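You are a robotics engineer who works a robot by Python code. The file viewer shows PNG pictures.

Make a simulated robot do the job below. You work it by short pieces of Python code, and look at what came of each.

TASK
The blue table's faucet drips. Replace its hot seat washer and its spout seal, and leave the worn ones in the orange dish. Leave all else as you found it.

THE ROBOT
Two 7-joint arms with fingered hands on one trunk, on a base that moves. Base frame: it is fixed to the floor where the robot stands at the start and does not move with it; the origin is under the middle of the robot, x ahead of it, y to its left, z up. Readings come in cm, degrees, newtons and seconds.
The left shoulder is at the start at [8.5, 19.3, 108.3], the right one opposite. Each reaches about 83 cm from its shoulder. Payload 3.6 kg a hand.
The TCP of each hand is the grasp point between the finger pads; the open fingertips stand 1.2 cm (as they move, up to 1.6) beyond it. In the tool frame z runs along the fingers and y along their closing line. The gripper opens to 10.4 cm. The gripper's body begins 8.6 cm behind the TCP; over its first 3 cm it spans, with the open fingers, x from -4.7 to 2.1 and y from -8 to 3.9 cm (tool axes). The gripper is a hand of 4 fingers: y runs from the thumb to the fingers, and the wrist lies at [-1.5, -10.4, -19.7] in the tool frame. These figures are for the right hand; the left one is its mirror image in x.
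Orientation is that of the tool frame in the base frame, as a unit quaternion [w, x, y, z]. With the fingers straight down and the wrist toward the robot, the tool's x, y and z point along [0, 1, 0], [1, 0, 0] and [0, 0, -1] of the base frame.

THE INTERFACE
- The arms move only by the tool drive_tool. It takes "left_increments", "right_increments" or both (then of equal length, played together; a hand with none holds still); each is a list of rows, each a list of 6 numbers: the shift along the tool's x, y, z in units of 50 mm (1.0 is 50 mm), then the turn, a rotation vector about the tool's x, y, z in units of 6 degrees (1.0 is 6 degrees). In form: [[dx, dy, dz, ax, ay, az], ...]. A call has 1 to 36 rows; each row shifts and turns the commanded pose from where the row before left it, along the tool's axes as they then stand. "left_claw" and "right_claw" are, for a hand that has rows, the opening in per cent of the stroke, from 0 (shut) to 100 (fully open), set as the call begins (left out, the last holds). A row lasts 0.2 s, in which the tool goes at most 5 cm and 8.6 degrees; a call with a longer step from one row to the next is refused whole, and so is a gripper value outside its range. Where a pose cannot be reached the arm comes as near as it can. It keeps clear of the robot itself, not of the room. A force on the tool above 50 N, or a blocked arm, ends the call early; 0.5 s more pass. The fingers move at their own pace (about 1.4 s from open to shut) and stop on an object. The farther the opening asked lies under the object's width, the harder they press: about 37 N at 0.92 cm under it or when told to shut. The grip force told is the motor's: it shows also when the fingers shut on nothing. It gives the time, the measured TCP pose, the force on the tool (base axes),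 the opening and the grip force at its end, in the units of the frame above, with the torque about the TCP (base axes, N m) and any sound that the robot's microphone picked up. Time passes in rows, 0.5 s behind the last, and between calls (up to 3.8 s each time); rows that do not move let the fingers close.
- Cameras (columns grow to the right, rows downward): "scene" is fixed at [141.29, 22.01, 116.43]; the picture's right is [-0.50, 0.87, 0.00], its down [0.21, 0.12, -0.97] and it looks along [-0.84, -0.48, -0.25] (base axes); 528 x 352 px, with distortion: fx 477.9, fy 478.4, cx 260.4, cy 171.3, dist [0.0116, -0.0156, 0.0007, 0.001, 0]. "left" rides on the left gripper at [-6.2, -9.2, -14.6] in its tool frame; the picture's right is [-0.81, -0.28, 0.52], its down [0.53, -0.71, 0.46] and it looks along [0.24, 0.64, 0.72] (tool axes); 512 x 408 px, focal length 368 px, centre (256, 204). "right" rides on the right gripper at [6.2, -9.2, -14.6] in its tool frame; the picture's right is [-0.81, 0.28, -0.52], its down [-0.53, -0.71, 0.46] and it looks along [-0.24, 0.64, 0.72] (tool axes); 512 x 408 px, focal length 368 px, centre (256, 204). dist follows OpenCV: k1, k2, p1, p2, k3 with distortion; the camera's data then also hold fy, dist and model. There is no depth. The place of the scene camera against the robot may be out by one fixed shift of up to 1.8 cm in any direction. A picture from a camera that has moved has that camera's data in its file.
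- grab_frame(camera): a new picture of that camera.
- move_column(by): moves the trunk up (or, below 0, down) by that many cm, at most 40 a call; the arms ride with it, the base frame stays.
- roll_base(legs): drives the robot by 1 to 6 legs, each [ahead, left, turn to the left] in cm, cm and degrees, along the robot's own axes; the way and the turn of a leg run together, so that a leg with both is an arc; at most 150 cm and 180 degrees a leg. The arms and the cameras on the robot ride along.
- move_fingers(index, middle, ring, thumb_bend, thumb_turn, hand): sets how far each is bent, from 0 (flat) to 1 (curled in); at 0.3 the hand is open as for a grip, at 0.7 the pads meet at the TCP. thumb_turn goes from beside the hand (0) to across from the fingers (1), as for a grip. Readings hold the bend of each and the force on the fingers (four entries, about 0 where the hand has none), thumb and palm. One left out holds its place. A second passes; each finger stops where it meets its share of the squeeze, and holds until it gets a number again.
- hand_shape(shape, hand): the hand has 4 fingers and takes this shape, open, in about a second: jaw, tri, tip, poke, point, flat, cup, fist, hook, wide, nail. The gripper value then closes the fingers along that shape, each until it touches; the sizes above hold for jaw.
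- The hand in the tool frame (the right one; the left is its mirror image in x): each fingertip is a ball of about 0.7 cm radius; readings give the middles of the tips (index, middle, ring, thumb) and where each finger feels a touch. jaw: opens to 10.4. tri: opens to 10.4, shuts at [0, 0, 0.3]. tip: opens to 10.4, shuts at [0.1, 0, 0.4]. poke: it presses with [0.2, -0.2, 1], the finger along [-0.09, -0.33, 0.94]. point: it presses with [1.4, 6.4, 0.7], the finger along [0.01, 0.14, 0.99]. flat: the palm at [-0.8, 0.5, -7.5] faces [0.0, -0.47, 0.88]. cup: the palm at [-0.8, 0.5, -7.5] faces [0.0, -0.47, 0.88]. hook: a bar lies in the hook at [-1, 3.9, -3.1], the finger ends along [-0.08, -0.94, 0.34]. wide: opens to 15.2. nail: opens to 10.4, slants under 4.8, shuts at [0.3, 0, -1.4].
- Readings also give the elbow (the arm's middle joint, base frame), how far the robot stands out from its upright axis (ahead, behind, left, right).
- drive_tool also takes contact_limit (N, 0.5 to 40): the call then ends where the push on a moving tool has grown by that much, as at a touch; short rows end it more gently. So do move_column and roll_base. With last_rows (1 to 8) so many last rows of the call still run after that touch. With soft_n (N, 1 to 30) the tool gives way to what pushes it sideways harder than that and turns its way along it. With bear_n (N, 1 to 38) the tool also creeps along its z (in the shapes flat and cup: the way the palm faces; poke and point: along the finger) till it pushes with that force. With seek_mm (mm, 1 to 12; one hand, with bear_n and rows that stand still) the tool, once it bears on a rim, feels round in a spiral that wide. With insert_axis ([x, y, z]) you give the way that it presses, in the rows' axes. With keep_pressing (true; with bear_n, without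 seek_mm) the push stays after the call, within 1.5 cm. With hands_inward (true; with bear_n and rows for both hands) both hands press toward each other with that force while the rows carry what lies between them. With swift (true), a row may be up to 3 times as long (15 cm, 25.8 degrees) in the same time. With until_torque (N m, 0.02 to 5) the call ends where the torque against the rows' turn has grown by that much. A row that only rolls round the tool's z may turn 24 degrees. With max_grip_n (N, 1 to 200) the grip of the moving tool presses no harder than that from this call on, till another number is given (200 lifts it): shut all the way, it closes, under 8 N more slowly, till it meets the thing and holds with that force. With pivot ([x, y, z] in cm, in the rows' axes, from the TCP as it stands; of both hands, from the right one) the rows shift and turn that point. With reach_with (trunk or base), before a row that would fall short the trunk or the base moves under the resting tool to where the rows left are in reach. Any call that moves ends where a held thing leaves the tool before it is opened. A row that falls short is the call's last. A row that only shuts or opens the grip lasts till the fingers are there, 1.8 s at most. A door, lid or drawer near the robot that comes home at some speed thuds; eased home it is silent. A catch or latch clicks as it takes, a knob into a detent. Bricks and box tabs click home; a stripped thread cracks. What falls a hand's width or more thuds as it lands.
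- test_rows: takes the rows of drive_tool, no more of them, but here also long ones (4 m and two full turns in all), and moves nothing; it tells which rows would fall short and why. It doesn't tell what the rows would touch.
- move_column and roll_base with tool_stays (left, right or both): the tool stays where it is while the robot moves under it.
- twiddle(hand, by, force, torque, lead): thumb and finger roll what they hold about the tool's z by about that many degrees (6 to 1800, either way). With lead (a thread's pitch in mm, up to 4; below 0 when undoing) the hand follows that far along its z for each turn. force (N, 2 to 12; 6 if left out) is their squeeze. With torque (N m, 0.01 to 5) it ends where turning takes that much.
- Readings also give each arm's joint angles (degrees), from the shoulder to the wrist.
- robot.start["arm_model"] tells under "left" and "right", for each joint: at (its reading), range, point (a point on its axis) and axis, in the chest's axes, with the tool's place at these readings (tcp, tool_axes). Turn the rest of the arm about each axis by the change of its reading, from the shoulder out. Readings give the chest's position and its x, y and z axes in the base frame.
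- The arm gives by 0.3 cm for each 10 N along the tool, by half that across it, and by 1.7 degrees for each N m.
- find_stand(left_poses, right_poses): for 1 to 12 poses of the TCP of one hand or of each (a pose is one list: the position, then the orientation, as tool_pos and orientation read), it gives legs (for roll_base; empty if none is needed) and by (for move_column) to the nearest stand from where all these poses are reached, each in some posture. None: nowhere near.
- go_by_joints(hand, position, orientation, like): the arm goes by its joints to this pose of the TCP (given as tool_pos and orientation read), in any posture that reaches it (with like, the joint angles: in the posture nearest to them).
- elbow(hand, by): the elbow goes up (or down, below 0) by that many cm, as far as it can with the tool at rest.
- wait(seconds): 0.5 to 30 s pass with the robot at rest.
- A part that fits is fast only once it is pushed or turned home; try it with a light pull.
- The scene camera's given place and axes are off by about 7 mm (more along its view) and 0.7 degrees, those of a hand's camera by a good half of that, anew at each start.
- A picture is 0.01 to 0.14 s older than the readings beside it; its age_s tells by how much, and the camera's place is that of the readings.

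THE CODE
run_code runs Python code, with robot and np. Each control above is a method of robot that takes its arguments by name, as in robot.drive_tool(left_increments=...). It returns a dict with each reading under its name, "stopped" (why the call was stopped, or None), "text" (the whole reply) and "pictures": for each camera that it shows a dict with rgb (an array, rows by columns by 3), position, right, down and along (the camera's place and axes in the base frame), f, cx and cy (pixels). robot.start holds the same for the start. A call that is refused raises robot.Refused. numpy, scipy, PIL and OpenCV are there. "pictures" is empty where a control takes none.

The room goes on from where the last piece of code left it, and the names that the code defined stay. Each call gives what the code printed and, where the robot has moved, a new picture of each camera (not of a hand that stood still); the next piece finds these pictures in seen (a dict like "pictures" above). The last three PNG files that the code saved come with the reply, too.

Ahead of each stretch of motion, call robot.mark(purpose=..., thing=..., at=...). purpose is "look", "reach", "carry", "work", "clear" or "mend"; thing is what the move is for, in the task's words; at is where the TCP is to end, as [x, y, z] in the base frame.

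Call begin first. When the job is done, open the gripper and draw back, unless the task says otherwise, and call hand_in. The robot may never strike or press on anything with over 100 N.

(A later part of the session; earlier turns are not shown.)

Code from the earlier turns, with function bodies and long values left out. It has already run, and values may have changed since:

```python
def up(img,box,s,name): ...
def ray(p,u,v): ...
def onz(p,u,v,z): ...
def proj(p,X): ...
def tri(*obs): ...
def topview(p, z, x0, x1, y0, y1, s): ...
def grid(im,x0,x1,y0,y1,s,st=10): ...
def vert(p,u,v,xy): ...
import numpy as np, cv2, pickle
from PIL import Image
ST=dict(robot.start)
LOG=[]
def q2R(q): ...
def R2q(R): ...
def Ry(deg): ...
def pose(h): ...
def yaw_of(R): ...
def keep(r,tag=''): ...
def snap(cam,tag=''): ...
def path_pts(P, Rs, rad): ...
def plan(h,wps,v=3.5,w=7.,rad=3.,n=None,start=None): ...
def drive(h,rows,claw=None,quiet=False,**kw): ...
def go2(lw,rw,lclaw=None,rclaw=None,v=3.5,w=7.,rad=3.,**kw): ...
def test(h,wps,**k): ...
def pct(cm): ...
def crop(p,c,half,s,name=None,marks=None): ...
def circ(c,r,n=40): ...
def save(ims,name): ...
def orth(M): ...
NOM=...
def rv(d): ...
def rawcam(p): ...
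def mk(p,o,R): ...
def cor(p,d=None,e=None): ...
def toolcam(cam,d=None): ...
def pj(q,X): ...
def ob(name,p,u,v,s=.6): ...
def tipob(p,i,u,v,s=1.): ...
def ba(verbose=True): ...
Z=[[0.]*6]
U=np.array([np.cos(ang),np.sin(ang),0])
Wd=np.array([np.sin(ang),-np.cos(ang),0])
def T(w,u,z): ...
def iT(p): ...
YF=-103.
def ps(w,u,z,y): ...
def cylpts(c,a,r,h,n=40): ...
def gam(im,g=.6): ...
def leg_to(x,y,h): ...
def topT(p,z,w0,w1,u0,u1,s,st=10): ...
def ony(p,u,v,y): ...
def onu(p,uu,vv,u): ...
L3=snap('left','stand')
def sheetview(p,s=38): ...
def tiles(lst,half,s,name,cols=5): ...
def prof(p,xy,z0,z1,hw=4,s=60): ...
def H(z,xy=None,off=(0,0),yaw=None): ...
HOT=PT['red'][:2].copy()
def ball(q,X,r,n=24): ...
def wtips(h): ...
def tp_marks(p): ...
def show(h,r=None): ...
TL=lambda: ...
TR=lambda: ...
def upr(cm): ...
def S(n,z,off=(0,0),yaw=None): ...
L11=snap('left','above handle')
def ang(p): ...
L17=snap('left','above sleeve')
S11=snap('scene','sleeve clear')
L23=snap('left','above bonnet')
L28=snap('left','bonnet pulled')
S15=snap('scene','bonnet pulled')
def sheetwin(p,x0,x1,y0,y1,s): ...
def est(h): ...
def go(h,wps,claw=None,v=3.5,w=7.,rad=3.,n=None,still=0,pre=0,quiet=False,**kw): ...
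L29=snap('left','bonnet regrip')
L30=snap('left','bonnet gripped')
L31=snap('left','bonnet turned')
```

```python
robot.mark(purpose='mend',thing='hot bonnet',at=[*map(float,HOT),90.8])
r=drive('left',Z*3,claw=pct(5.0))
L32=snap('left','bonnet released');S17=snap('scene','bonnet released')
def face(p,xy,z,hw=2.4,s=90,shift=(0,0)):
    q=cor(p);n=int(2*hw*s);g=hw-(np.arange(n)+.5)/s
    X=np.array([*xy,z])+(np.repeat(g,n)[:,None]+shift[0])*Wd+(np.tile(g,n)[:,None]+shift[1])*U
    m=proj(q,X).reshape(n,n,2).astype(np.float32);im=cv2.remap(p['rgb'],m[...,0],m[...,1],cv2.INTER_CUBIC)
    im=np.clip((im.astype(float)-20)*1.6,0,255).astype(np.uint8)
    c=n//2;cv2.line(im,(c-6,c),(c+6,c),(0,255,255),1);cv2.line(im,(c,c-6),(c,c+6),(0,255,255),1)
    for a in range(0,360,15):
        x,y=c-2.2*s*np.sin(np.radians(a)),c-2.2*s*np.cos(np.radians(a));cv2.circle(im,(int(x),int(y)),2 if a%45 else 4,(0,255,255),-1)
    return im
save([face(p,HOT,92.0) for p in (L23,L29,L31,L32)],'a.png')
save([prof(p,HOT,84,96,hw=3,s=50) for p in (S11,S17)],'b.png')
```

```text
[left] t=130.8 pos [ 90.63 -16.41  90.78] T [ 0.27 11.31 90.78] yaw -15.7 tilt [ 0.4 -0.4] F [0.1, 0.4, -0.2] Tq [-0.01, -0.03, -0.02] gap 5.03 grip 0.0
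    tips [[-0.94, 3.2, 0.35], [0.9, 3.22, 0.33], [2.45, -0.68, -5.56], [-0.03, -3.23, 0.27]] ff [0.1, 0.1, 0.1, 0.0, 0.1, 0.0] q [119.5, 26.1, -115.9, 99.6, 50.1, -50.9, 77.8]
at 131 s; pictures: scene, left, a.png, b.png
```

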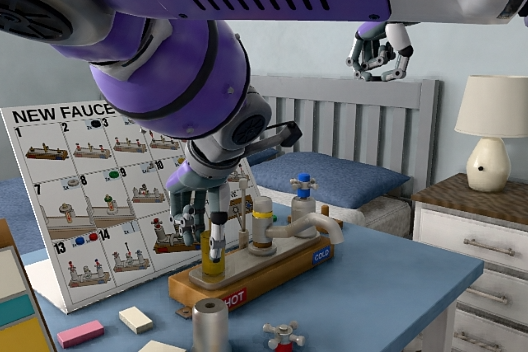

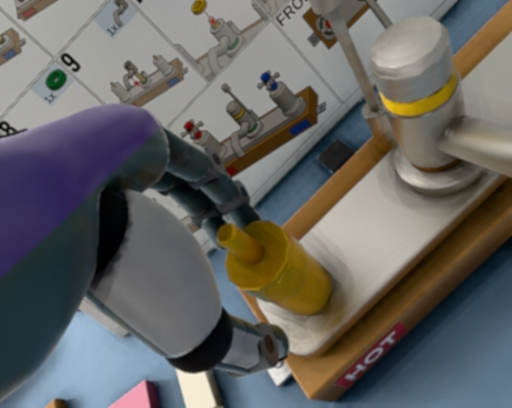

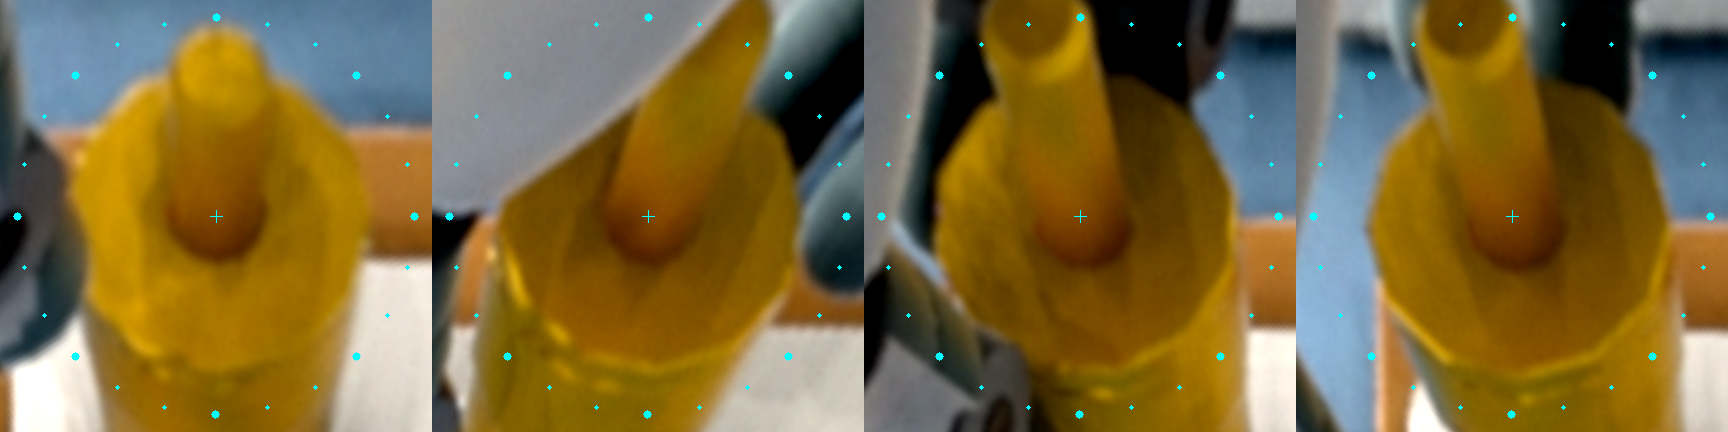

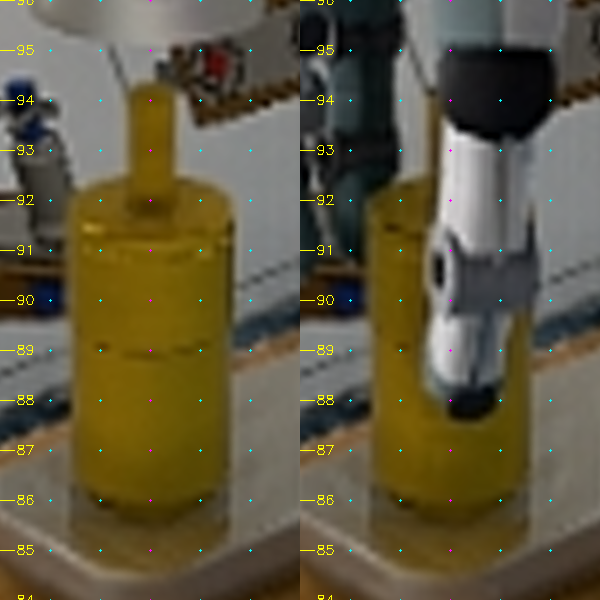

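```python
robot.mark(purpose='reach',thing='hot bonnet',at=[*map(float,HOT),91.0])
r=keep(robot.hand_shape(shape='tip',hand='left'))
r=go('left',[H(91.0,yaw=YF-42)],claw=pct(4.4),v=1.,w=5,quiet=True)
L33=snap('left','bonnet tip');print('axis in tool',onz(TL(),*proj(cor(L33),[*HOT,92.0]),-1.0));show('left')
crop(L33,(246,265),55,4.5,'a.png',marks=[tp_marks(L33),(proj(cor(L33),circ([*HOT,91.95],1.62)),(255,0,0))]);
```

```text
axis in tool [ 0.88 -0.84 -1.  ]
[left] t=133.6 pos [ 88.45 -15.37  91.37] T [-0.25  8.95 91.37] yaw -43.5 tilt [-0.3  0.3] F [-2.3, -3.1, 2.9] Tq [0.05, -0.1, -0.02] gap 4.49 grip 0.0
    tips [[-0.03, 2.97, 0.39], [0.92, -0.34, -4.73], [2.45, -0.68, -5.56], [-0.02, -3.15, 0.37]] ff [0.0, 4.6, 0.0, 0.1, 0.1, 0.0] q [122.7, 25.5, -120.5, 93.9, 72.0, -29.7, 38.5]
     left_touch: [-, [0.9, -0.28, -3.03], -, -]
at 134 s; pictures: scene, left, a.png
```

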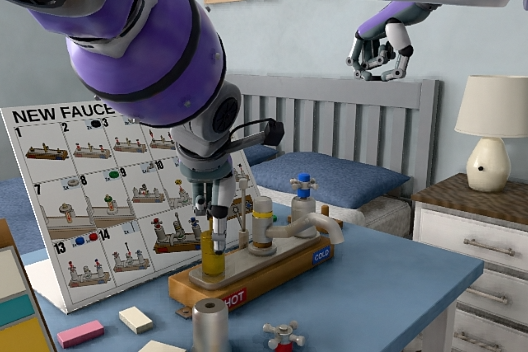

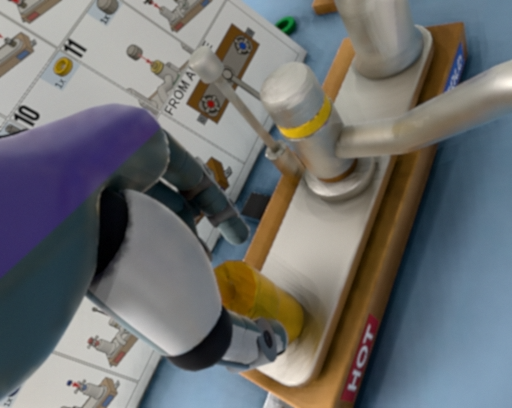

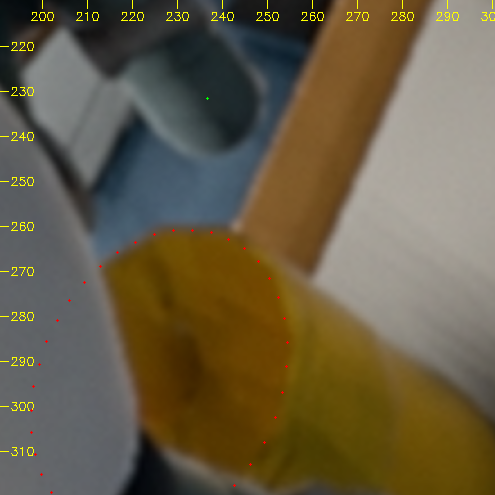

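```python
for r_ in LOG[-5:]:
    print(r_['clock'],r_['left_tool_pos'],r_['left_contact_force'],r_['left_finger forces'],r_['left_fingertips'],r_.get('left_touch'),r_['left_joint angles'],r_['left_elbow'],r_['chest position'])
print([l for l in LOG[-4]['text'].split('\n') if not l.startswith(('left_','right_'))])
S18=snap('scene','mid finger on stem')
Image.fromarray(prof(S18,HOT,86,102,hw=6,s=45)).save('a.png')
```

```text
125.8 [89.68, -15.79, 91.01] [-1.5, -0.8, 0.6] [15.2, 16.7, 0.0, 0.0, 29.2, 0.0] [[-0.85, 1.84, 0.38], [0.8, 2.0, 0.37], [2.46, -0.53, -6.45], [-0.15, -2.03, 0.29]] [[-0.69, 1.62, 0.41], [0.65, 1.55, 0.4], None, [-0.01, -1.63, 0.24]] [120.7, 27.7, -118.5, 89.7, 92.2, -27.8, 6.4] [123.63, -2.03, 122.61] [99.35, 34.28, 121.81]
128.1 [90.57, -16.34, 90.79] [16.6, -6.1, 3.2] [27.0, 7.6, 0.1, 0.0, 33.4, 0.0] [[-0.97, 1.99, 0.39], [0.92, 0.51, -0.22], [2.57, -0.43, -6.63], [-0.22, -1.89, 0.19]] [[-1.13, 1.7, 0.42], [0.45, 0.32, -0.07], None, [-0.49, -1.51, 0.22]] [119.8, 25.6, -116.1, 99.3, 50.8, -50.3, 77.0] [122.78, -2.5, 122.34] [99.52, 34.35, 121.82]
130.8 [90.63, -16.41, 90.78] [0.1, 0.4, -0.2] [0.1, 0.1, 0.1, 0.0, 0.1, 0.0] [[-0.94, 3.2, 0.35], [0.9, 3.22, 0.33], [2.45, -0.68, -5.56], [-0.03, -3.23, 0.27]] None [119.5, 26.1, -115.9, 99.6, 50.1, -50.9, 77.8] [122.65, -2.55, 122.51] [99.27, 34.35, 121.69]
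131.7 [90.64, -16.4, 90.79] [-0.1, -0.2, 0.2] [0.0, 0.0, 0.1, 0.1, 0.0, 0.0] [[0.03, 5.85, 0.27], [0.98, -0.4, -4.54], [2.45, -0.68, -5.56], [0.03, -5.91, 0.15]] None [119.5, 26.2, -115.9, 99.6, 50.1, -50.9, 77.8] [122.65, -2.55, 122.51] [99.27, 34.35, 121.69]
133.6 [88.45, -15.37, 91.37] [-2.3, -3.1, 2.9] [0.0, 4.6, 0.0, 0.1, 0.1, 0.0] [[-0.03, 2.97, 0.39], [0.92, -0.34, -4.73], [2.45, -0.68, -5.56], [-0.02, -3.15, 0.37]] [None, [0.9, -0.28, -3.03], None, None] [122.7, 25.5, -120.5, 93.9, 72.0, -29.7, 38.5] [122.54, -2.71, 123.8] [99.31, 34.36, 121.89]
['clock: 128.1', "left joints allow a turn about the tool's z of: [30.0, -130.0]", 'trunk travel left (down, up): [-44.0, 9.6]', 'robot x, y, heading: [100.07, 38.26, -102.0]', 'stands out: [61.0, 26.0, 37.8, 52.6]', 'chest position: [99.52, 34.35, 121.82]', 'chest axes: [[-0.191, -0.8903, -0.4134], [0.9779, -0.2091, -0.0016], [-0.085, -0.4046, 0.9105]]']
at 134 s; pictures: a.png
```

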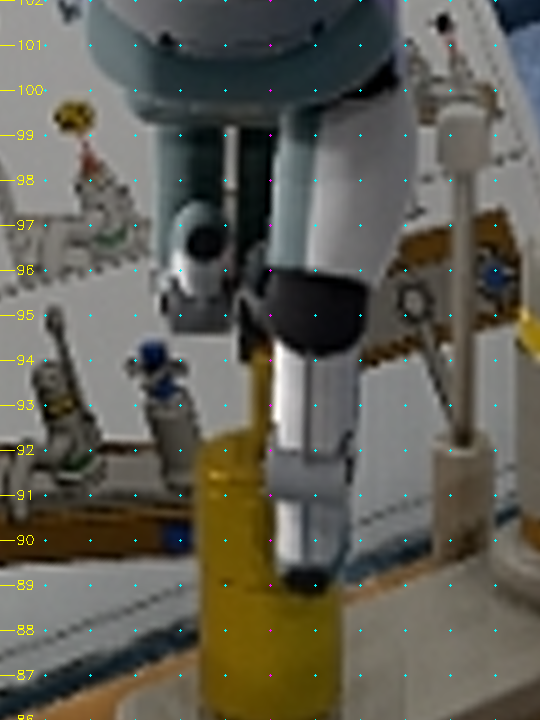

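```python
def rel(h,d,n=2,R=None):
    R=pose(h)[1] if R is None else R; d=R.T@np.array(d,float)/5/n; return [[*map(float,d),0,0,0]]*n
def intool(p,X): 
    q=cor(p);tc=toolcam(p['cam']);Rq=np.array([q['right'],q['down'],q['along']]);Rt=np.array([tc['right'],tc['down'],tc['along']])
    return tc['position']+Rt.T@(Rq@(np.array(X)-q['position']))
robot.mark(purpose='mend',thing='hot bonnet',at=[*map(float,HOT),91.55])
r=drive('left',rel('left',[.2,-.1,.3],1)+rel('left',[.85,-.5,.1],2))
L33=snap('left','bonnet tip');print('axis in tool',intool(L33,[*HOT,91.95]))
crop(L33,(246,270),55,4.5,'a.png',marks=[tp_marks(L33),(proj(cor(L33),circ([*HOT,91.95],1.62)),(255,0,0))]);
```

```text
[left] t=134.7 pos [ 89.57 -15.93  91.6 ] T [ 0.04 10.17 91.6 ] yaw -43.3 tilt [-0.3  0.2] F [0.1, -0.5, -0.1] Tq [0.02, -0.03, -0.01] gap 4.37 grip 0.1
    tips [[0.0, 2.84, 0.43], [0.85, -0.45, -4.77], [2.45, -0.68, -5.56], [-0.02, -2.93, 0.25]] ff [0.0, 0.2, 0.0, 0.0, 0.0, 0.1] q [123.2, 27.2, -120.7, 94.1, 73.8, -29.4, 35.9]
axis in tool [-0.04  0.07 -0.34]
at 135 s; pictures: scene, left, a.png
```

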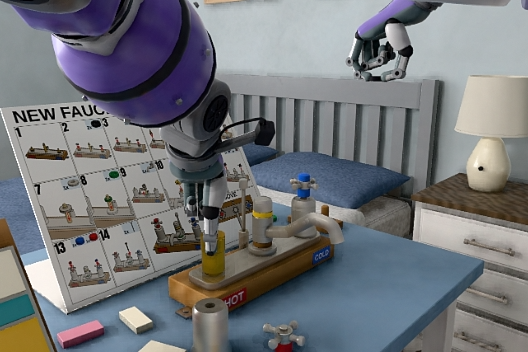

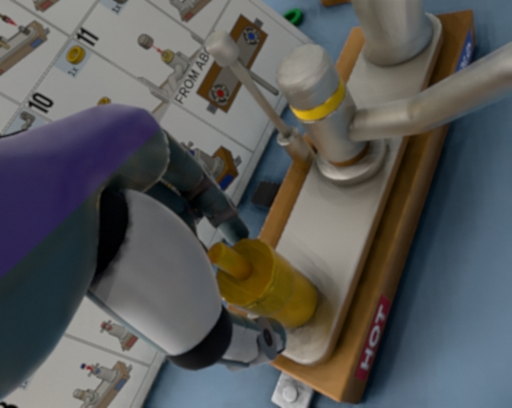

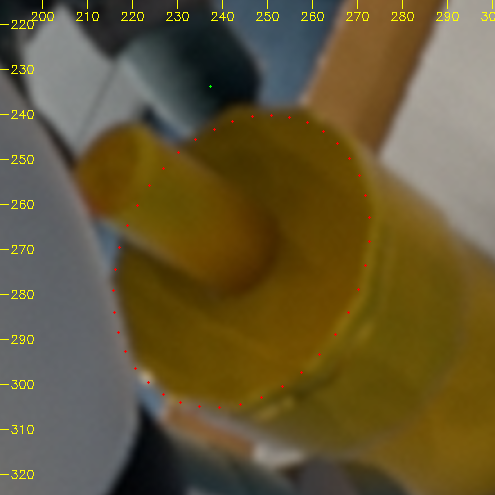

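```python
robot.mark(purpose='work',thing='hot bonnet',at=[*map(float,HOT),91.7])
r=keep(robot.twiddle(hand='left',by=-180,force=10,torque=.8,lead=-2));show('left',r)
L34=snap('left','bonnet twiddled');S19=snap('scene','bonnet twiddled')
save([face(p,HOT,91.95) for p in (L33,L34)],'a.png')
save([prof(p,HOT,84,96,hw=3,s=50) for p in (S11,S19)],'b.png')
```

```text
[left] t=142.4 pos [ 91.74 -15.08  91.62] T [-1.27 12.09 91.62] yaw 86.8 tilt [0.4 0.2] F [1.6, 2.7, 1.9] Tq [0.0, 0.02, -0.04] gap 0.0 grip 9.9
    tips [[-0.23, 0.31, 0.4], [0.87, -0.34, -4.87], [2.56, -0.69, -5.69], [0.5, -0.34, 0.28]] ff [0.0, 0.0, 0.0, 0.0, 0.0, 0.0] q [106.3, 0.7, -96.9, 63.6, 66.7, -112.5, 147.4]
     fingers rolled: -130.0 | strokes: 2 | stopped: the grip shut on nothing
at 142 s; pictures: scene, left, a.png, b.png
```

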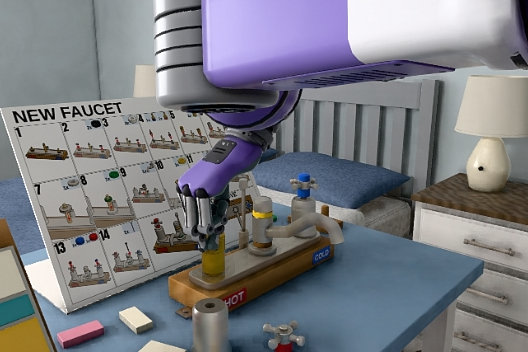

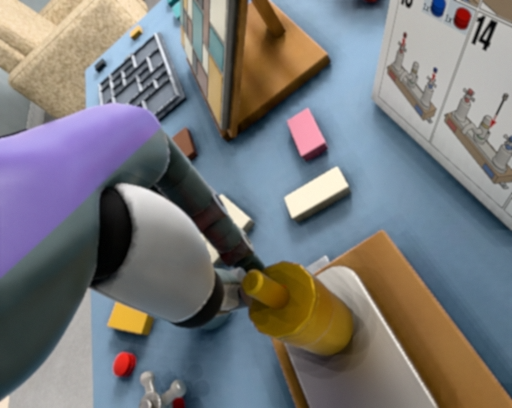

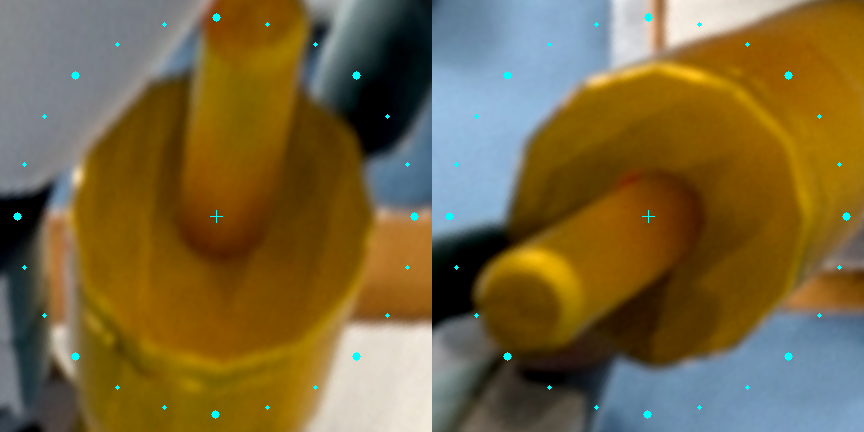

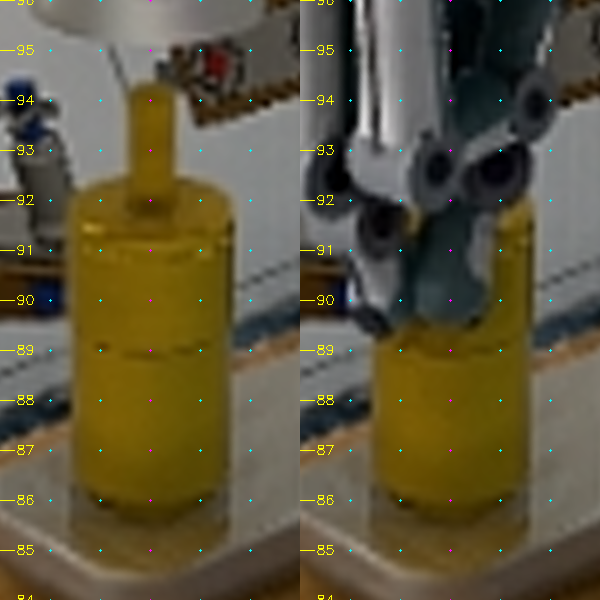

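```python
robot.mark(purpose='mend',thing='hot bonnet',at=[*map(float,HOT),96.5])
r=drive('left',[upr(.5)]*3,contact_limit=8)
print(r['text'][-700:])
```

```text
[left] t=143.4 pos [ 92.37 -15.18  92.33] T [-1.32 12.73 92.33] yaw 87.4 tilt [ 0.6 -0.2] F [12.9, 0.3, 11.3] Tq [0.0, 0.04, 0.04] gap 0.0 grip 37.0
    tips [[-0.49, -1.15, -0.2], [0.98, 0.08, -5.63], [2.58, -0.52, -6.5], [0.62, 1.16, -0.5]] ff [25.0, 0.0, 0.1, 0.1, 0.0, 0.0] q [106.7, 1.5, -96.5, 64.4, 66.7, -113.4, 147.5]
     left_touch: [[-0.65, -1.12, 0.49], -, -, -] | stopped in row 2 (left hand): the force on the tool changed by as much as was asked; the commanded pose now lies on the row's line, as far along as the tool got
.75], [-2.48, -0.51, -6.39], [0.27, -1.73, -1.56]]
right_touch: [[0.14, 0.99, -1.29], -, -, [0.22, -1.08, -1.27]]
right_joint angles: [8.5, 123.1, 17.3, 120.5, 88.3, -46.3, 51.4]
right_elbow: [53.32, 34.81, 137.36]
left joints allow a turn about the tool's z of: [130.0, -40.0]
trunk travel left (down, up): [-44.1, 9.5]
robot x, y, heading: [100.04, 38.27, -102.0]
stands out: [61.4, 26.0, 26.0, 52.7]
chest position: [99.47, 34.58, 121.91]
chest axes: [[-0.1918, -0.8922, -0.4089], [0.9777, -0.2098, -0.0008], [-0.0851, -0.3999, 0.9126]]
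stopped in row 2 (left hand): the force on the tool changed by as much as was asked; the commanded pose now lies on the row's line, as far along as the tool got
at 143 s; pictures: scene, left
```

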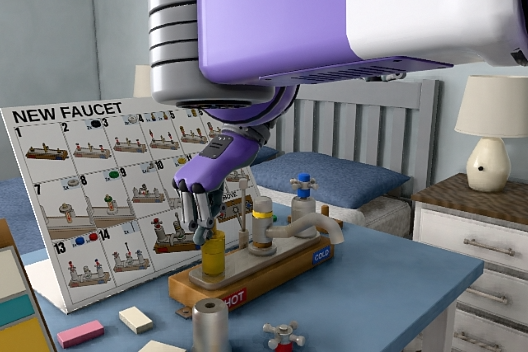

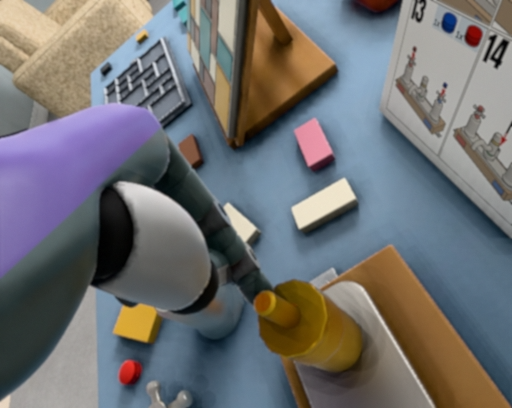

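```python
r=drive('left',[upr(.6),upr(.9),upr(1.),upr(1.),upr(.8)],claw=8,max_grip_n=15)
L35=snap('left','above bonnet yaw87');S20=snap('scene','above bonnet yaw87')
save([face(p,HOT,91.95) for p in (L33,L35)],'a.png')
save([prof(p,HOT,84,96,hw=3,s=50) for p in (S11,S20)],'b.png')
print(intool(L35,[*HOT,94.25]))
```

```text
[left] t=146.9 pos [ 91.62 -15.14  96.12] T [-1.19 11.99 96.12] yaw 86.9 tilt [ 0.3 -0. ] F [0.7, -0.6, 0.1] Tq [0.01, -0.03, -0.02] gap 0.96 grip 0.0
    tips [[-0.08, 1.16, 0.46], [0.91, -0.45, -4.68], [2.53, -0.76, -5.47], [0.06, -1.13, 0.31]] ff [0.0, 0.0, 0.0, 0.0, 0.0, 0.0] q [115.7, 0.6, -102.9, 65.8, 77.9, -111.4, 148.5]
[-1.25 -1.84  1.91]
at 147 s; pictures: scene, left, a.png, b.png
```

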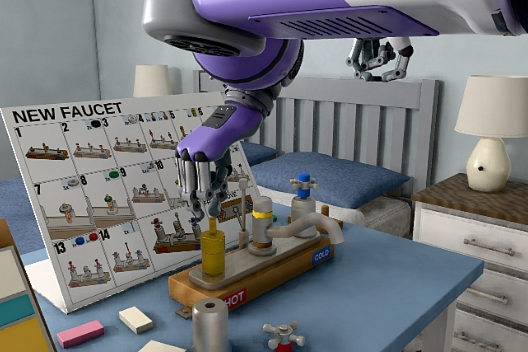

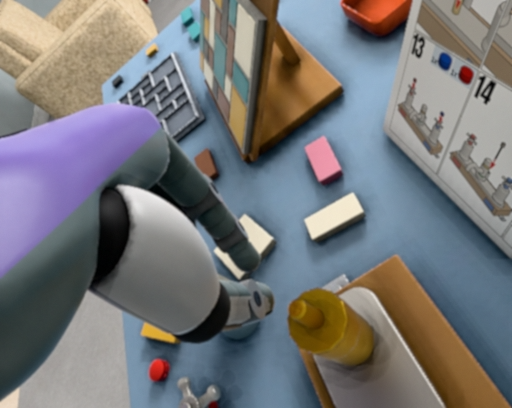

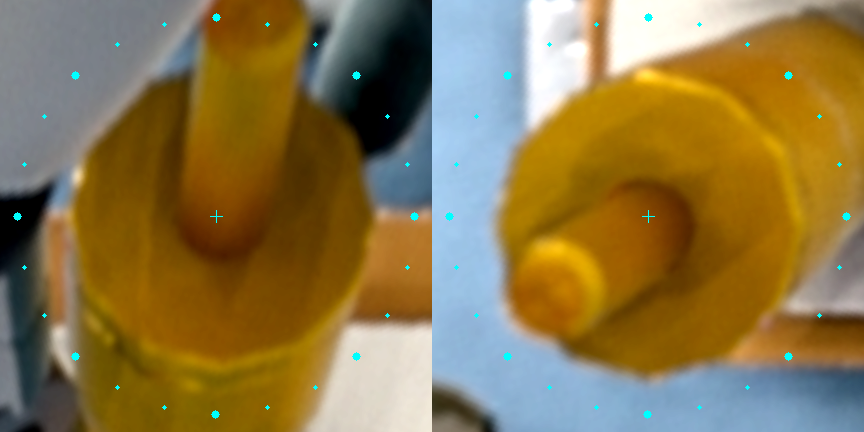

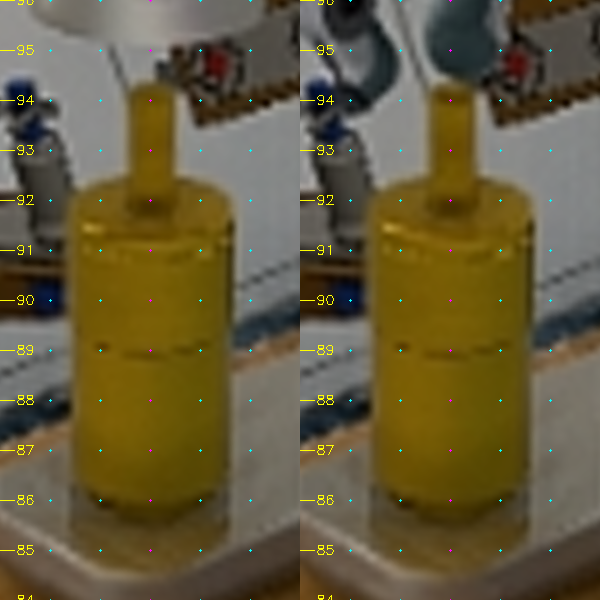

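```python
robot.mark(purpose='reach',thing='hot bonnet',at=[*map(float,HOT),90.4])
r=go('left',[H(97,yaw=YF+40),H(97,yaw=YF-20),H(96,yaw=YF-55)],claw=pct(7),w=7.5)
r=keep(robot.hand_shape(shape='tri',hand='left'))
r=go('left',[H(90.4,yaw=YF-55)],claw=pct(4.8),v=1.2,n=7)
L36=snap('left','bonnet tri');print(intool(L36,[*HOT,91.95]),ST['left_elbow'])
crop(L36,(246,265),55,4.5,'a.png',marks=[tp_marks(L36),(proj(cor(L36),circ([*HOT,91.95],1.62)),(255,0,0))]);
```

```text
[left] t=151.6 pos [ 89.56 -15.88  95.84] T [-0.   10.15 95.84] yaw -55.0 tilt [-0.3  0. ] F [-0.2, -0.7, -0.3] Tq [-0.02, 0.03, 0.0] gap 6.92 grip 0.0
    tips [[-0.06, 4.16, 0.38], [0.86, -0.35, -4.72], [2.53, -0.76, -5.47], [-0.04, -4.36, 0.26]] ff [0.0, 0.1, 0.1, 0.0, 0.1, 0.1] q [120.9, 30.9, -109.4, 91.9, 92.2, -36.8, 5.2]
[left] t=154.2 pos [ 89.53 -16.02  90.38] T [ 0.14 10.15 90.38] yaw -55.1 tilt [0.2 0.3] F [0.0, 0.3, -0.5] Tq [-0.02, 0.0, 0.02] gap 4.75 grip 0.1
    tips [[-0.96, 3.12, 0.42], [0.88, 3.08, 0.4], [2.53, -0.76, -5.47], [0.05, -3.15, 0.39]] ff [0.0, 0.0, 0.1, 0.0, 0.0, 0.1] q [115.2, 28.8, -112.0, 88.0, 89.0, -31.9, 4.6]
[-0.12 -0.08 -1.52] [124.19, -2.27, 120.76]
at 154 s; pictures: scene, left, a.png
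```

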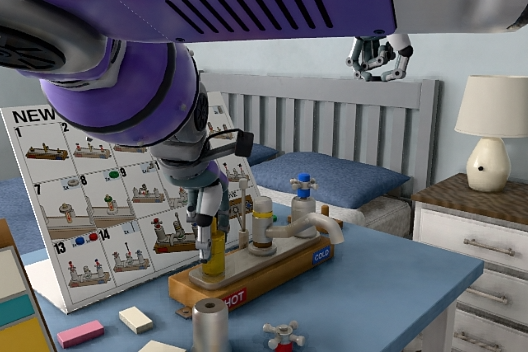

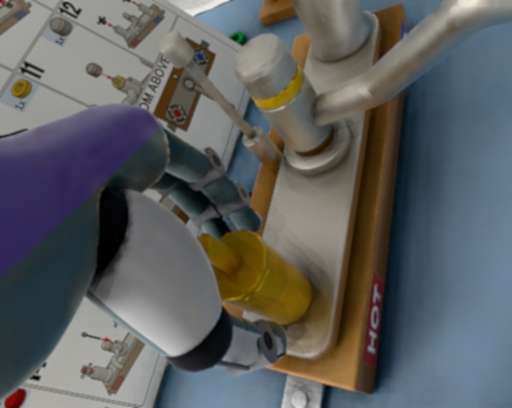

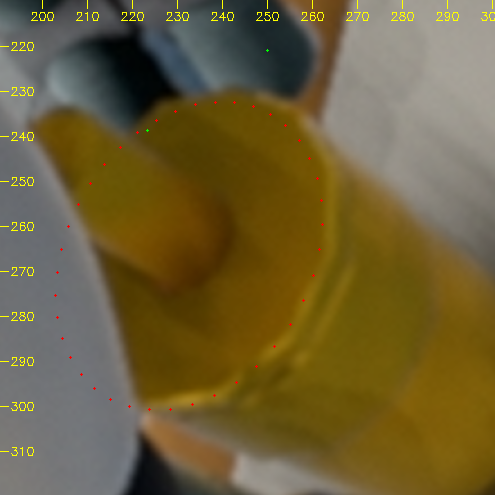

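```python
def brief(h='left',xy=None):
    xy=HOT if xy is None else xy
    p,R=pose(h);F=np.array(ST[h+'_contact_force']);Tq=np.array(ST[h+'_ft_torque']);d=np.array([*xy,p[2]])-p
    print('yaw %.1f z %.2f axis@tool'%(yaw_of(R)-YF,p[2]),(R.T@d)[:2],'Ftool',R.T@F,'Tz %.2f about axis %.2f'%(Tq[2],Tq[2]-np.cross(d/100,F)[2]),'tips',[t for t in ST[h+'_fingertips']if t[2]>-2.5],'ff',ST[h+'_finger forces'][:5],'g',ST[h+'_grip_force'],ST['stopped'] or '',[l for l in ST['text'].split('\n') if 'heard' in l])
robot.mark(purpose='work',thing='hot bonnet',at=[*map(float,HOT),90.4])
r=drive('left',[[-.04,0,0,0,0,0]]+Z*7,claw=0,max_grip_n=37,quiet=True);brief()
L37=snap('left','bonnet gripped')
for i in range(3):
    r=drive('left',[[0,0,-.002,0,0,-.4]]*2,quiet=True);brief()
    p,R=pose('left')
    if np.linalg.norm(p[:2]-HOT)>.5: break
L38=snap('left','bonnet turned')
save([crop(p,(246,265),55,4.5,marks=[tp_marks(p)]) for p in (L37,L38)]+[cv2.resize(face(L38,HOT,91.95),(495,495))],'a.png')
```

```text
yaw -54.8 z 90.40 axis@tool [-0.29  0.1 ] Ftool [ 4.28 -1.5  -0.71] Tz 0.24 about axis 0.24 tips [[-1.24, 1.92, 0.43], [1.2, 1.5, 0.27], [-0.34, -2.17, 0.33]] ff [21.6, 16.5, 0.1, 0.0, 38.0] g 37.0  []
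yaw -50.1 z 90.40 axis@tool [-0.23  0.06] Ftool [ 2.56 -2.17  0.31] Tz 0.16 about axis 0.16 tips [[-1.32, 1.81, 0.35], [1.08, 1.64, 0.27], [0.04, -2.11, 0.33]] ff [18.6, 18.2, 0.1, 0.1, 37.2] g 37.1  []
yaw -45.1 z 90.27 axis@tool [-0.01 -0.01] Ftool [ 1.59 -3.49 -0.08] Tz 0.10 about axis 0.10 tips [[-1.2, 1.67, 0.31], [1.07, 1.68, 0.27], [0.3, -2.11, 0.36]] ff [20.2, 19.3, 0.1, 0.0, 37.4] g 37.2  []
yaw -40.8 z 90.32 axis@tool [ 0.06 -0.02] Ftool [ 1.4  -0.22  0.6 ] Tz -0.06 about axis -0.06 tips [[-0.81, 1.84, 0.46], [0.95, 1.85, 0.36], [0.44, -2.07, 0.32]] ff [25.7, 19.7, 0.0, 0.0, 35.9] g 37.0  []
at 159 s; pictures: scene, left, a.png
```

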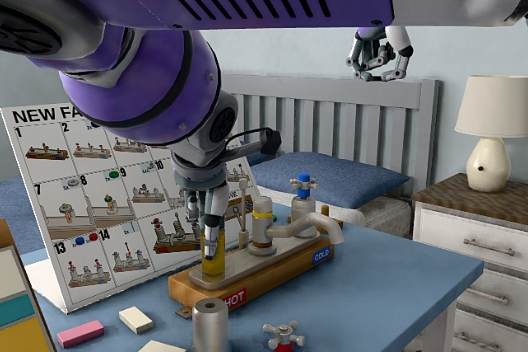

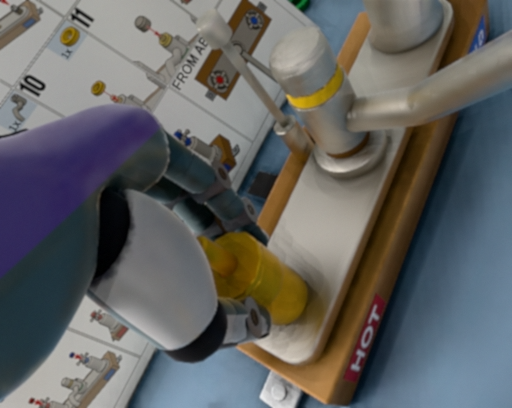

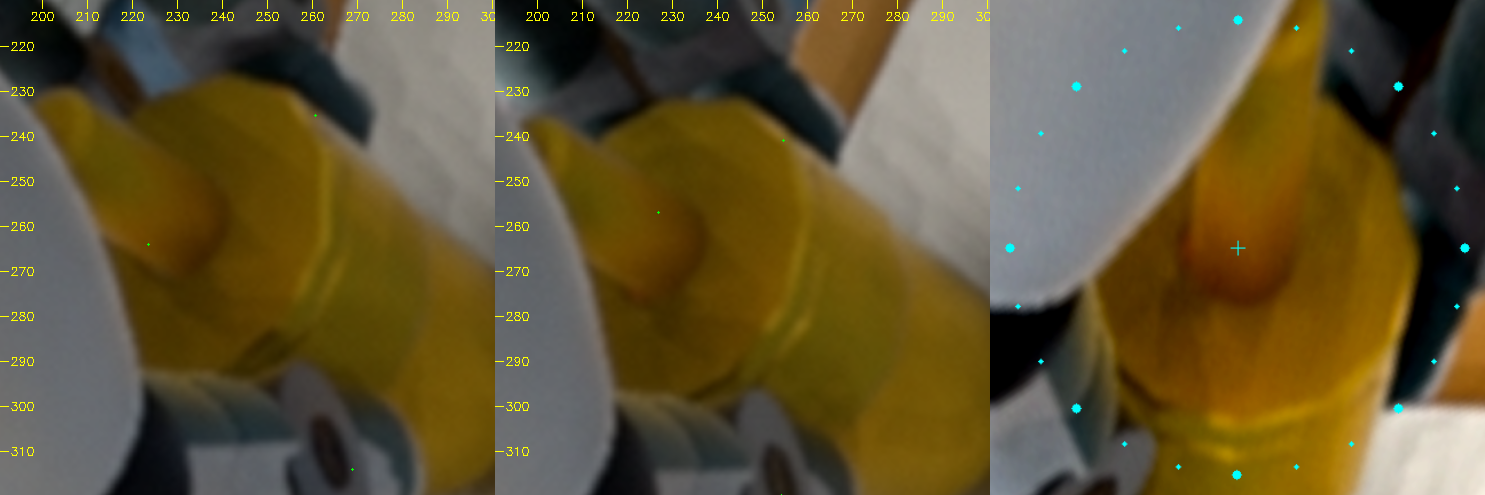

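```python
for i in range(4):
    r=drive('left',[[0,0,-.002,0,0,-.4]]*2,quiet=True);brief()
    p,R=pose('left')
    if np.linalg.norm(p[:2]-HOT)>.45 or ST['left_fingertips'][1][1]<1.2: break
L38=snap('left','bonnet turned')
save([crop(p,(246,265),55,4.5,marks=[tp_marks(p)]) for p in (L38,)]+[cv2.resize(face(L38,HOT,91.95),(495,495))],'a.png')
```

```text
yaw -36.1 z 90.46 axis@tool [-0.04 -0.09] Ftool [0.13 0.77 1.6 ] Tz -0.27 about axis -0.27 tips [[-1.09, 1.75, 0.4], [0.95, 1.85, 0.36], [0.51, -2.14, 0.23]] ff [24.2, 18.4, 0.0, 0.0, 36.1] g 36.6  []
yaw -31.7 z 90.48 axis@tool [-0.07 -0.11] Ftool [ 1.36 -0.2   3.19] Tz -0.32 about axis -0.32 tips [[-1.09, 1.75, 0.4], [0.95, 1.85, 0.36], [0.43, -2.12, 0.35]] ff [25.2, 17.0, 0.1, 0.0, 36.8] g 37.4  []
yaw -26.5 z 90.40 axis@tool [-0.26 -0.06] Ftool [ 8.93 -1.27  1.53] Tz -0.05 about axis -0.04 tips [[-0.81, 1.84, 0.47], [0.87, 1.41, 0.24], [-0.87, -2.23, 0.32]] ff [24.4, 16.3, 0.0, 0.0, 34.4] g 36.9  []
yaw -21.4 z 90.41 axis@tool [-0.27 -0.01] Ftool [6.43 0.19 1.33] Tz 0.02 about axis 0.02 tips [[-0.81, 1.84, 0.47], [0.96, 1.49, 0.3], [-0.88, -2.09, 0.3]] ff [24.9, 22.0, 0.0, 0.0, 37.9] g 36.8  []
at 162 s; pictures: scene, left, a.png
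```

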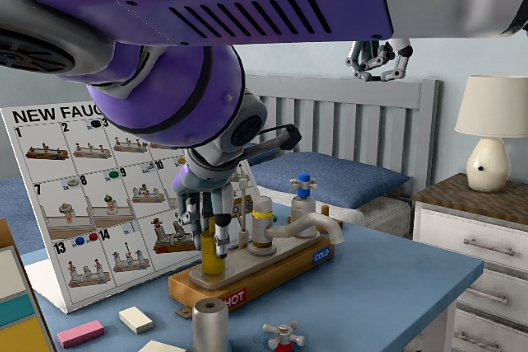

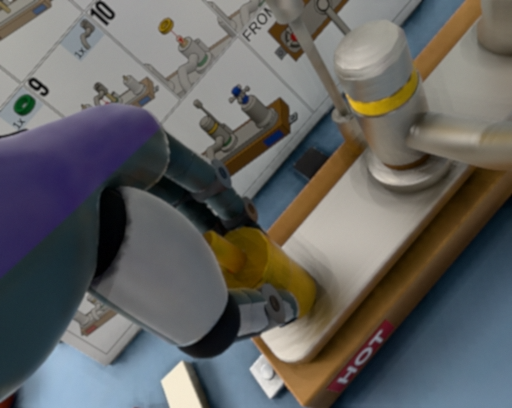

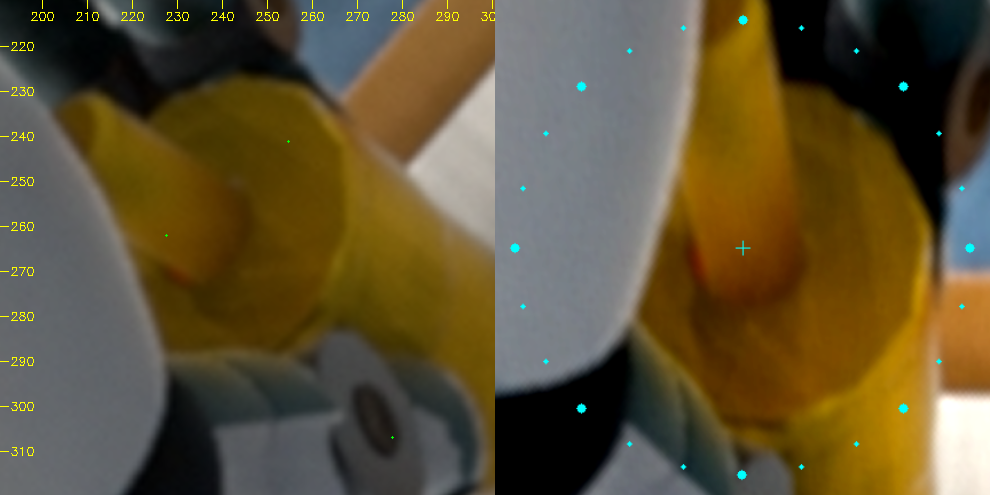

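```python
r=drive('left',Z*2+[[0,0,-.001,0,0,-.8]]+[[0,0,-.002,0,0,-1.3]]*7+[[0,0,-.001,0,0,-.7]],claw=0,max_grip_n=9,quiet=True);brief()
L39=snap('left','bonnet turned');S21=snap('scene','bonnet turned')
save([crop(L39,(246,265),55,4.5,marks=[tp_marks(L39)]),cv2.resize(face(L39,HOT,91.95),(495,495))],'a.png')
save([prof(p,HOT,84,96,hw=3,s=50) for p in (S11,S21)],'b.png')
```

```text
yaw 42.3 z 90.52 axis@tool [-0.14 -0.05] Ftool [-2.76  1.44  1.5 ] Tz -0.04 about axis -0.04 tips [[-0.86, 1.86, 0.46], [0.88, 1.91, 0.44], [-0.05, -2.16, 0.25]] ff [9.0, 4.2, 0.0, 0.0, 8.8] g 9.4  []
at 165 s; pictures: scene, left, a.png, b.png
```

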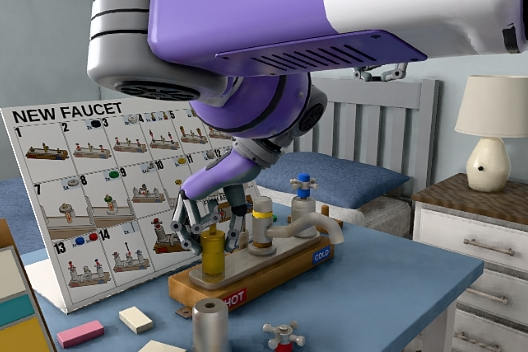

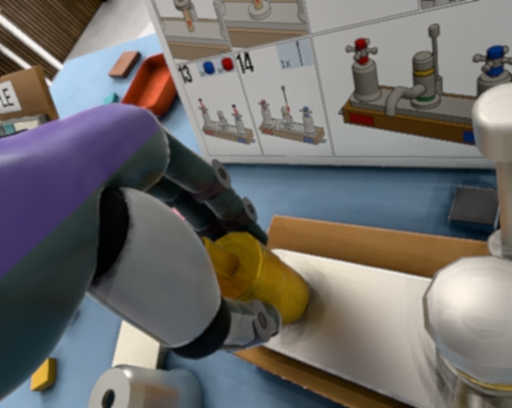

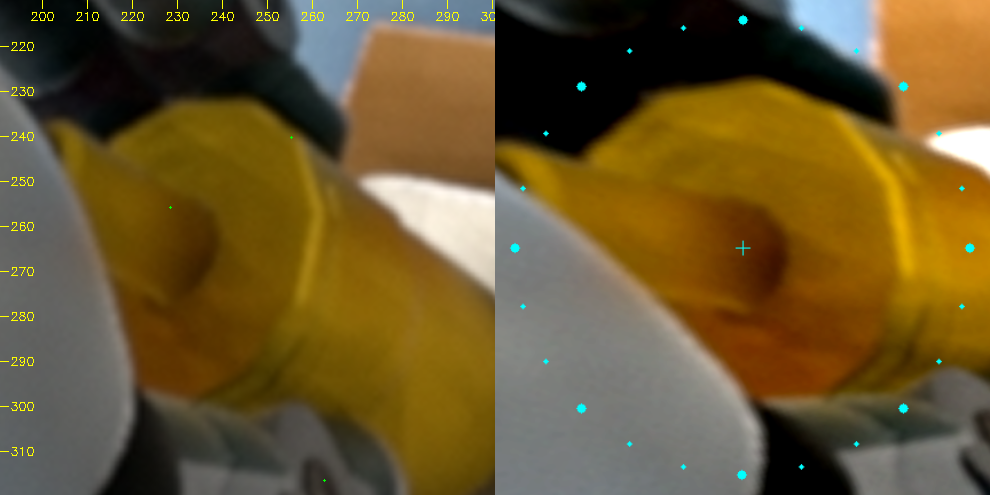

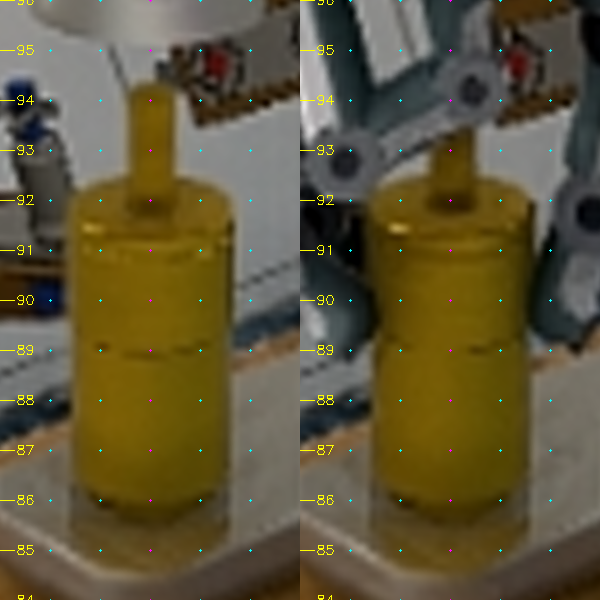

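```python
def roll(deg,step=14.,dz=0.):
    n=int(np.ceil(abs(deg)/step+1.2));wt=np.minimum(1,np.minimum((np.arange(n)+.8)/2.,(n-np.arange(n)-.3)/2.));wt/=wt.sum()
    return [[0,0,float(-dz*k/5),0,0,float(-deg*k/6)] for k in wt]   # deg>0: anticlockwise from above
def vshift(a,b,box):
    x0,y0,x1,y1=box;A=a['rgb'].astype(np.float32).mean(2);B=b['rgb'].astype(np.float32).mean(2)
    best=[]
    for d in np.arange(-8,3,.05):
        Bs=cv2.warpAffine(B,np.float32([[1,0,0],[0,1,-d]]),B.shape[::-1],flags=cv2.INTER_CUBIC)
        e=(A-Bs)[y0:y1,x0:x1];best.append((e.std(),d))
    return min(best)
print(vshift(S11,S21,(206,250,221,258)),vshift(S11,S21,(206,270,221,276)))
r=drive('left',[upr(.12)]*3,quiet=True);brief();print(r['text'].split('left joints')[1][:60])
```

```text
(np.float32(4.3066964), np.float64(-0.25000000000002753)) (np.float32(1.7892138), np.float64(-0.10000000000002807))
yaw 42.1 z 90.56 axis@tool [-0.04  0.13] Ftool [-2.44  1.66  7.88] Tz -0.02 about axis -0.02 tips [[-0.86, 1.86, 0.46], [0.88, 1.91, 0.44], [-0.05, -2.16, 0.25]] ff [8.5, 4.1, 0.0, 0.1, 8.6] g 8.9  []
 allow a turn about the tool's z of: [90.0, -70.0]
trunk tra
at 166 s; pictures: scene
```

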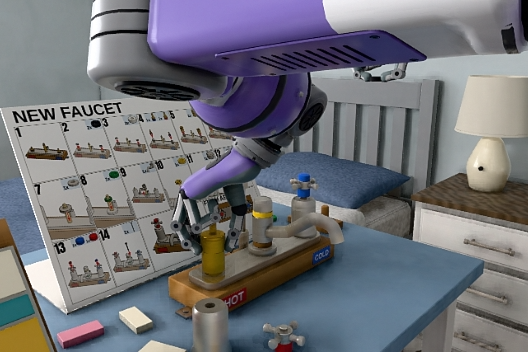

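```python
def yawL(h='left'): return ((yaw_of(pose(h)[1])-YF+180)%360)-180
def reset_stroke(h,xy,z,yaw,openw):
    # open and swing back, correcting the position on the way
    p,R=est(h);dy=yaw-yawL(h);rows=roll(dy,15.)
    d=np.array([*xy,z])-p
    r=drive(h,Z+rows,claw=pct(openw),quiet=True)
    p,R=est(h);return R.T@(np.array([*xy,z])-p)
def stroke(h,xy,z,y0,y1,openw,grip,dz,**kw):
    e=reset_stroke(h,xy,z,y0,openw)
    e=np.clip(e,-.6,.6)
    r=drive(h,[[*map(float,e/5),0,0,0]]+Z*3+roll(y1-y0,8.4,dz),claw=0,max_grip_n=grip,quiet=True,**kw);print('corr',e,end=' ');brief(h,xy)
    return r
robot.mark(purpose='work',thing='hot bonnet',at=[*map(float,HOT),90.8])
r=stroke('left',HOT,90.5,-50,70,4.6,9,.35)
S22=snap('scene','stroke');print(vshift(S11,S22,(206,250,221,258)),vshift(S11,S22,(206,270,221,276)))
```

```text
corr [ 0.07 -0.11  0.42] yaw 70.0 z 90.86 axis@tool [-0.02  0.19] Ftool [ 0.77 -0.25  3.1 ] Tz -0.04 about axis -0.04 tips [[-0.96, 2.02, 0.37], [0.96, 1.85, 0.41], [0.03, -2.2, 0.29]] ff [4.1, 3.8, 0.0, 0.1, 9.2] g 9.1  []
(np.float32(8.784862), np.float64(2.5499999999999616)) (np.float32(2.6594443), np.float64(-0.3500000000000272))
at 174 s; pictures: scene, left
```

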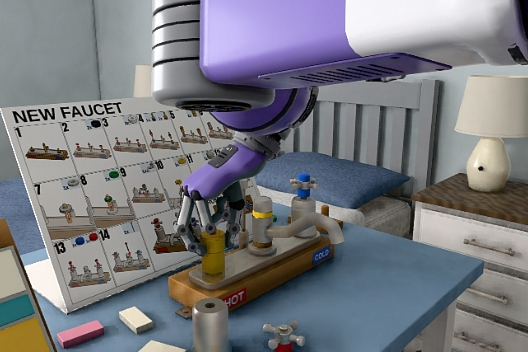

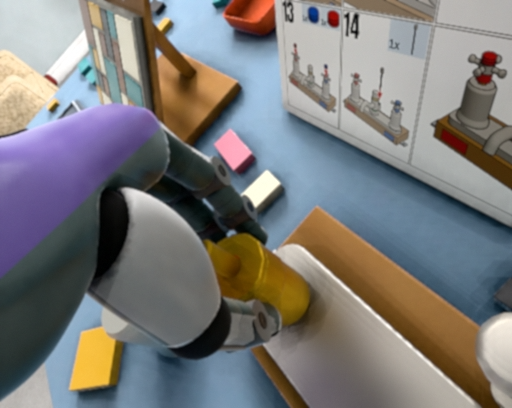

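```python
TURN=215
for i in range(2):
    r=stroke('left',HOT,90.5,-50,70,4.6,9,.5);TURN+=120
    S22=snap('scene','stroke');print(TURN,vshift(S11,S22,(206,270,221,276)))
    if ST['left_contact_force'][2]>-1.8: break
save([prof(p,HOT,84,96,hw=3,s=50) for p in (S11,S22)],'b.png')
```

```text
corr [0.1  0.21 0.45] yaw 70.2 z 90.64 axis@tool [-0.09 -0.01] Ftool [ 7.2  -0.63  4.63] Tz -0.06 about axis -0.06 tips [[-0.88, 1.98, 0.35], [0.9, 1.8, 0.46], [0.11, -2.3, 0.26]] ff [5.4, 4.0, 0.0, 0.1, 9.8] g 9.4  []
335 (np.float32(2.9881196), np.float64(-0.5000000000000266))
corr [-0.1   0.02  0.35] yaw 69.7 z 90.77 axis@tool [-0.1   0.13] Ftool [1.89 0.38 6.81] Tz 0.02 about axis 0.02 tips [[-0.92, 2.03, 0.4], [0.87, 1.93, 0.31], [0.09, -2.18, 0.31]] ff [5.6, 4.0, 0.0, 0.0, 9.0] g 9.1  []
455 (np.float32(4.0404916), np.float64(-0.5500000000000265))
at 191 s; pictures: scene, b.png
```

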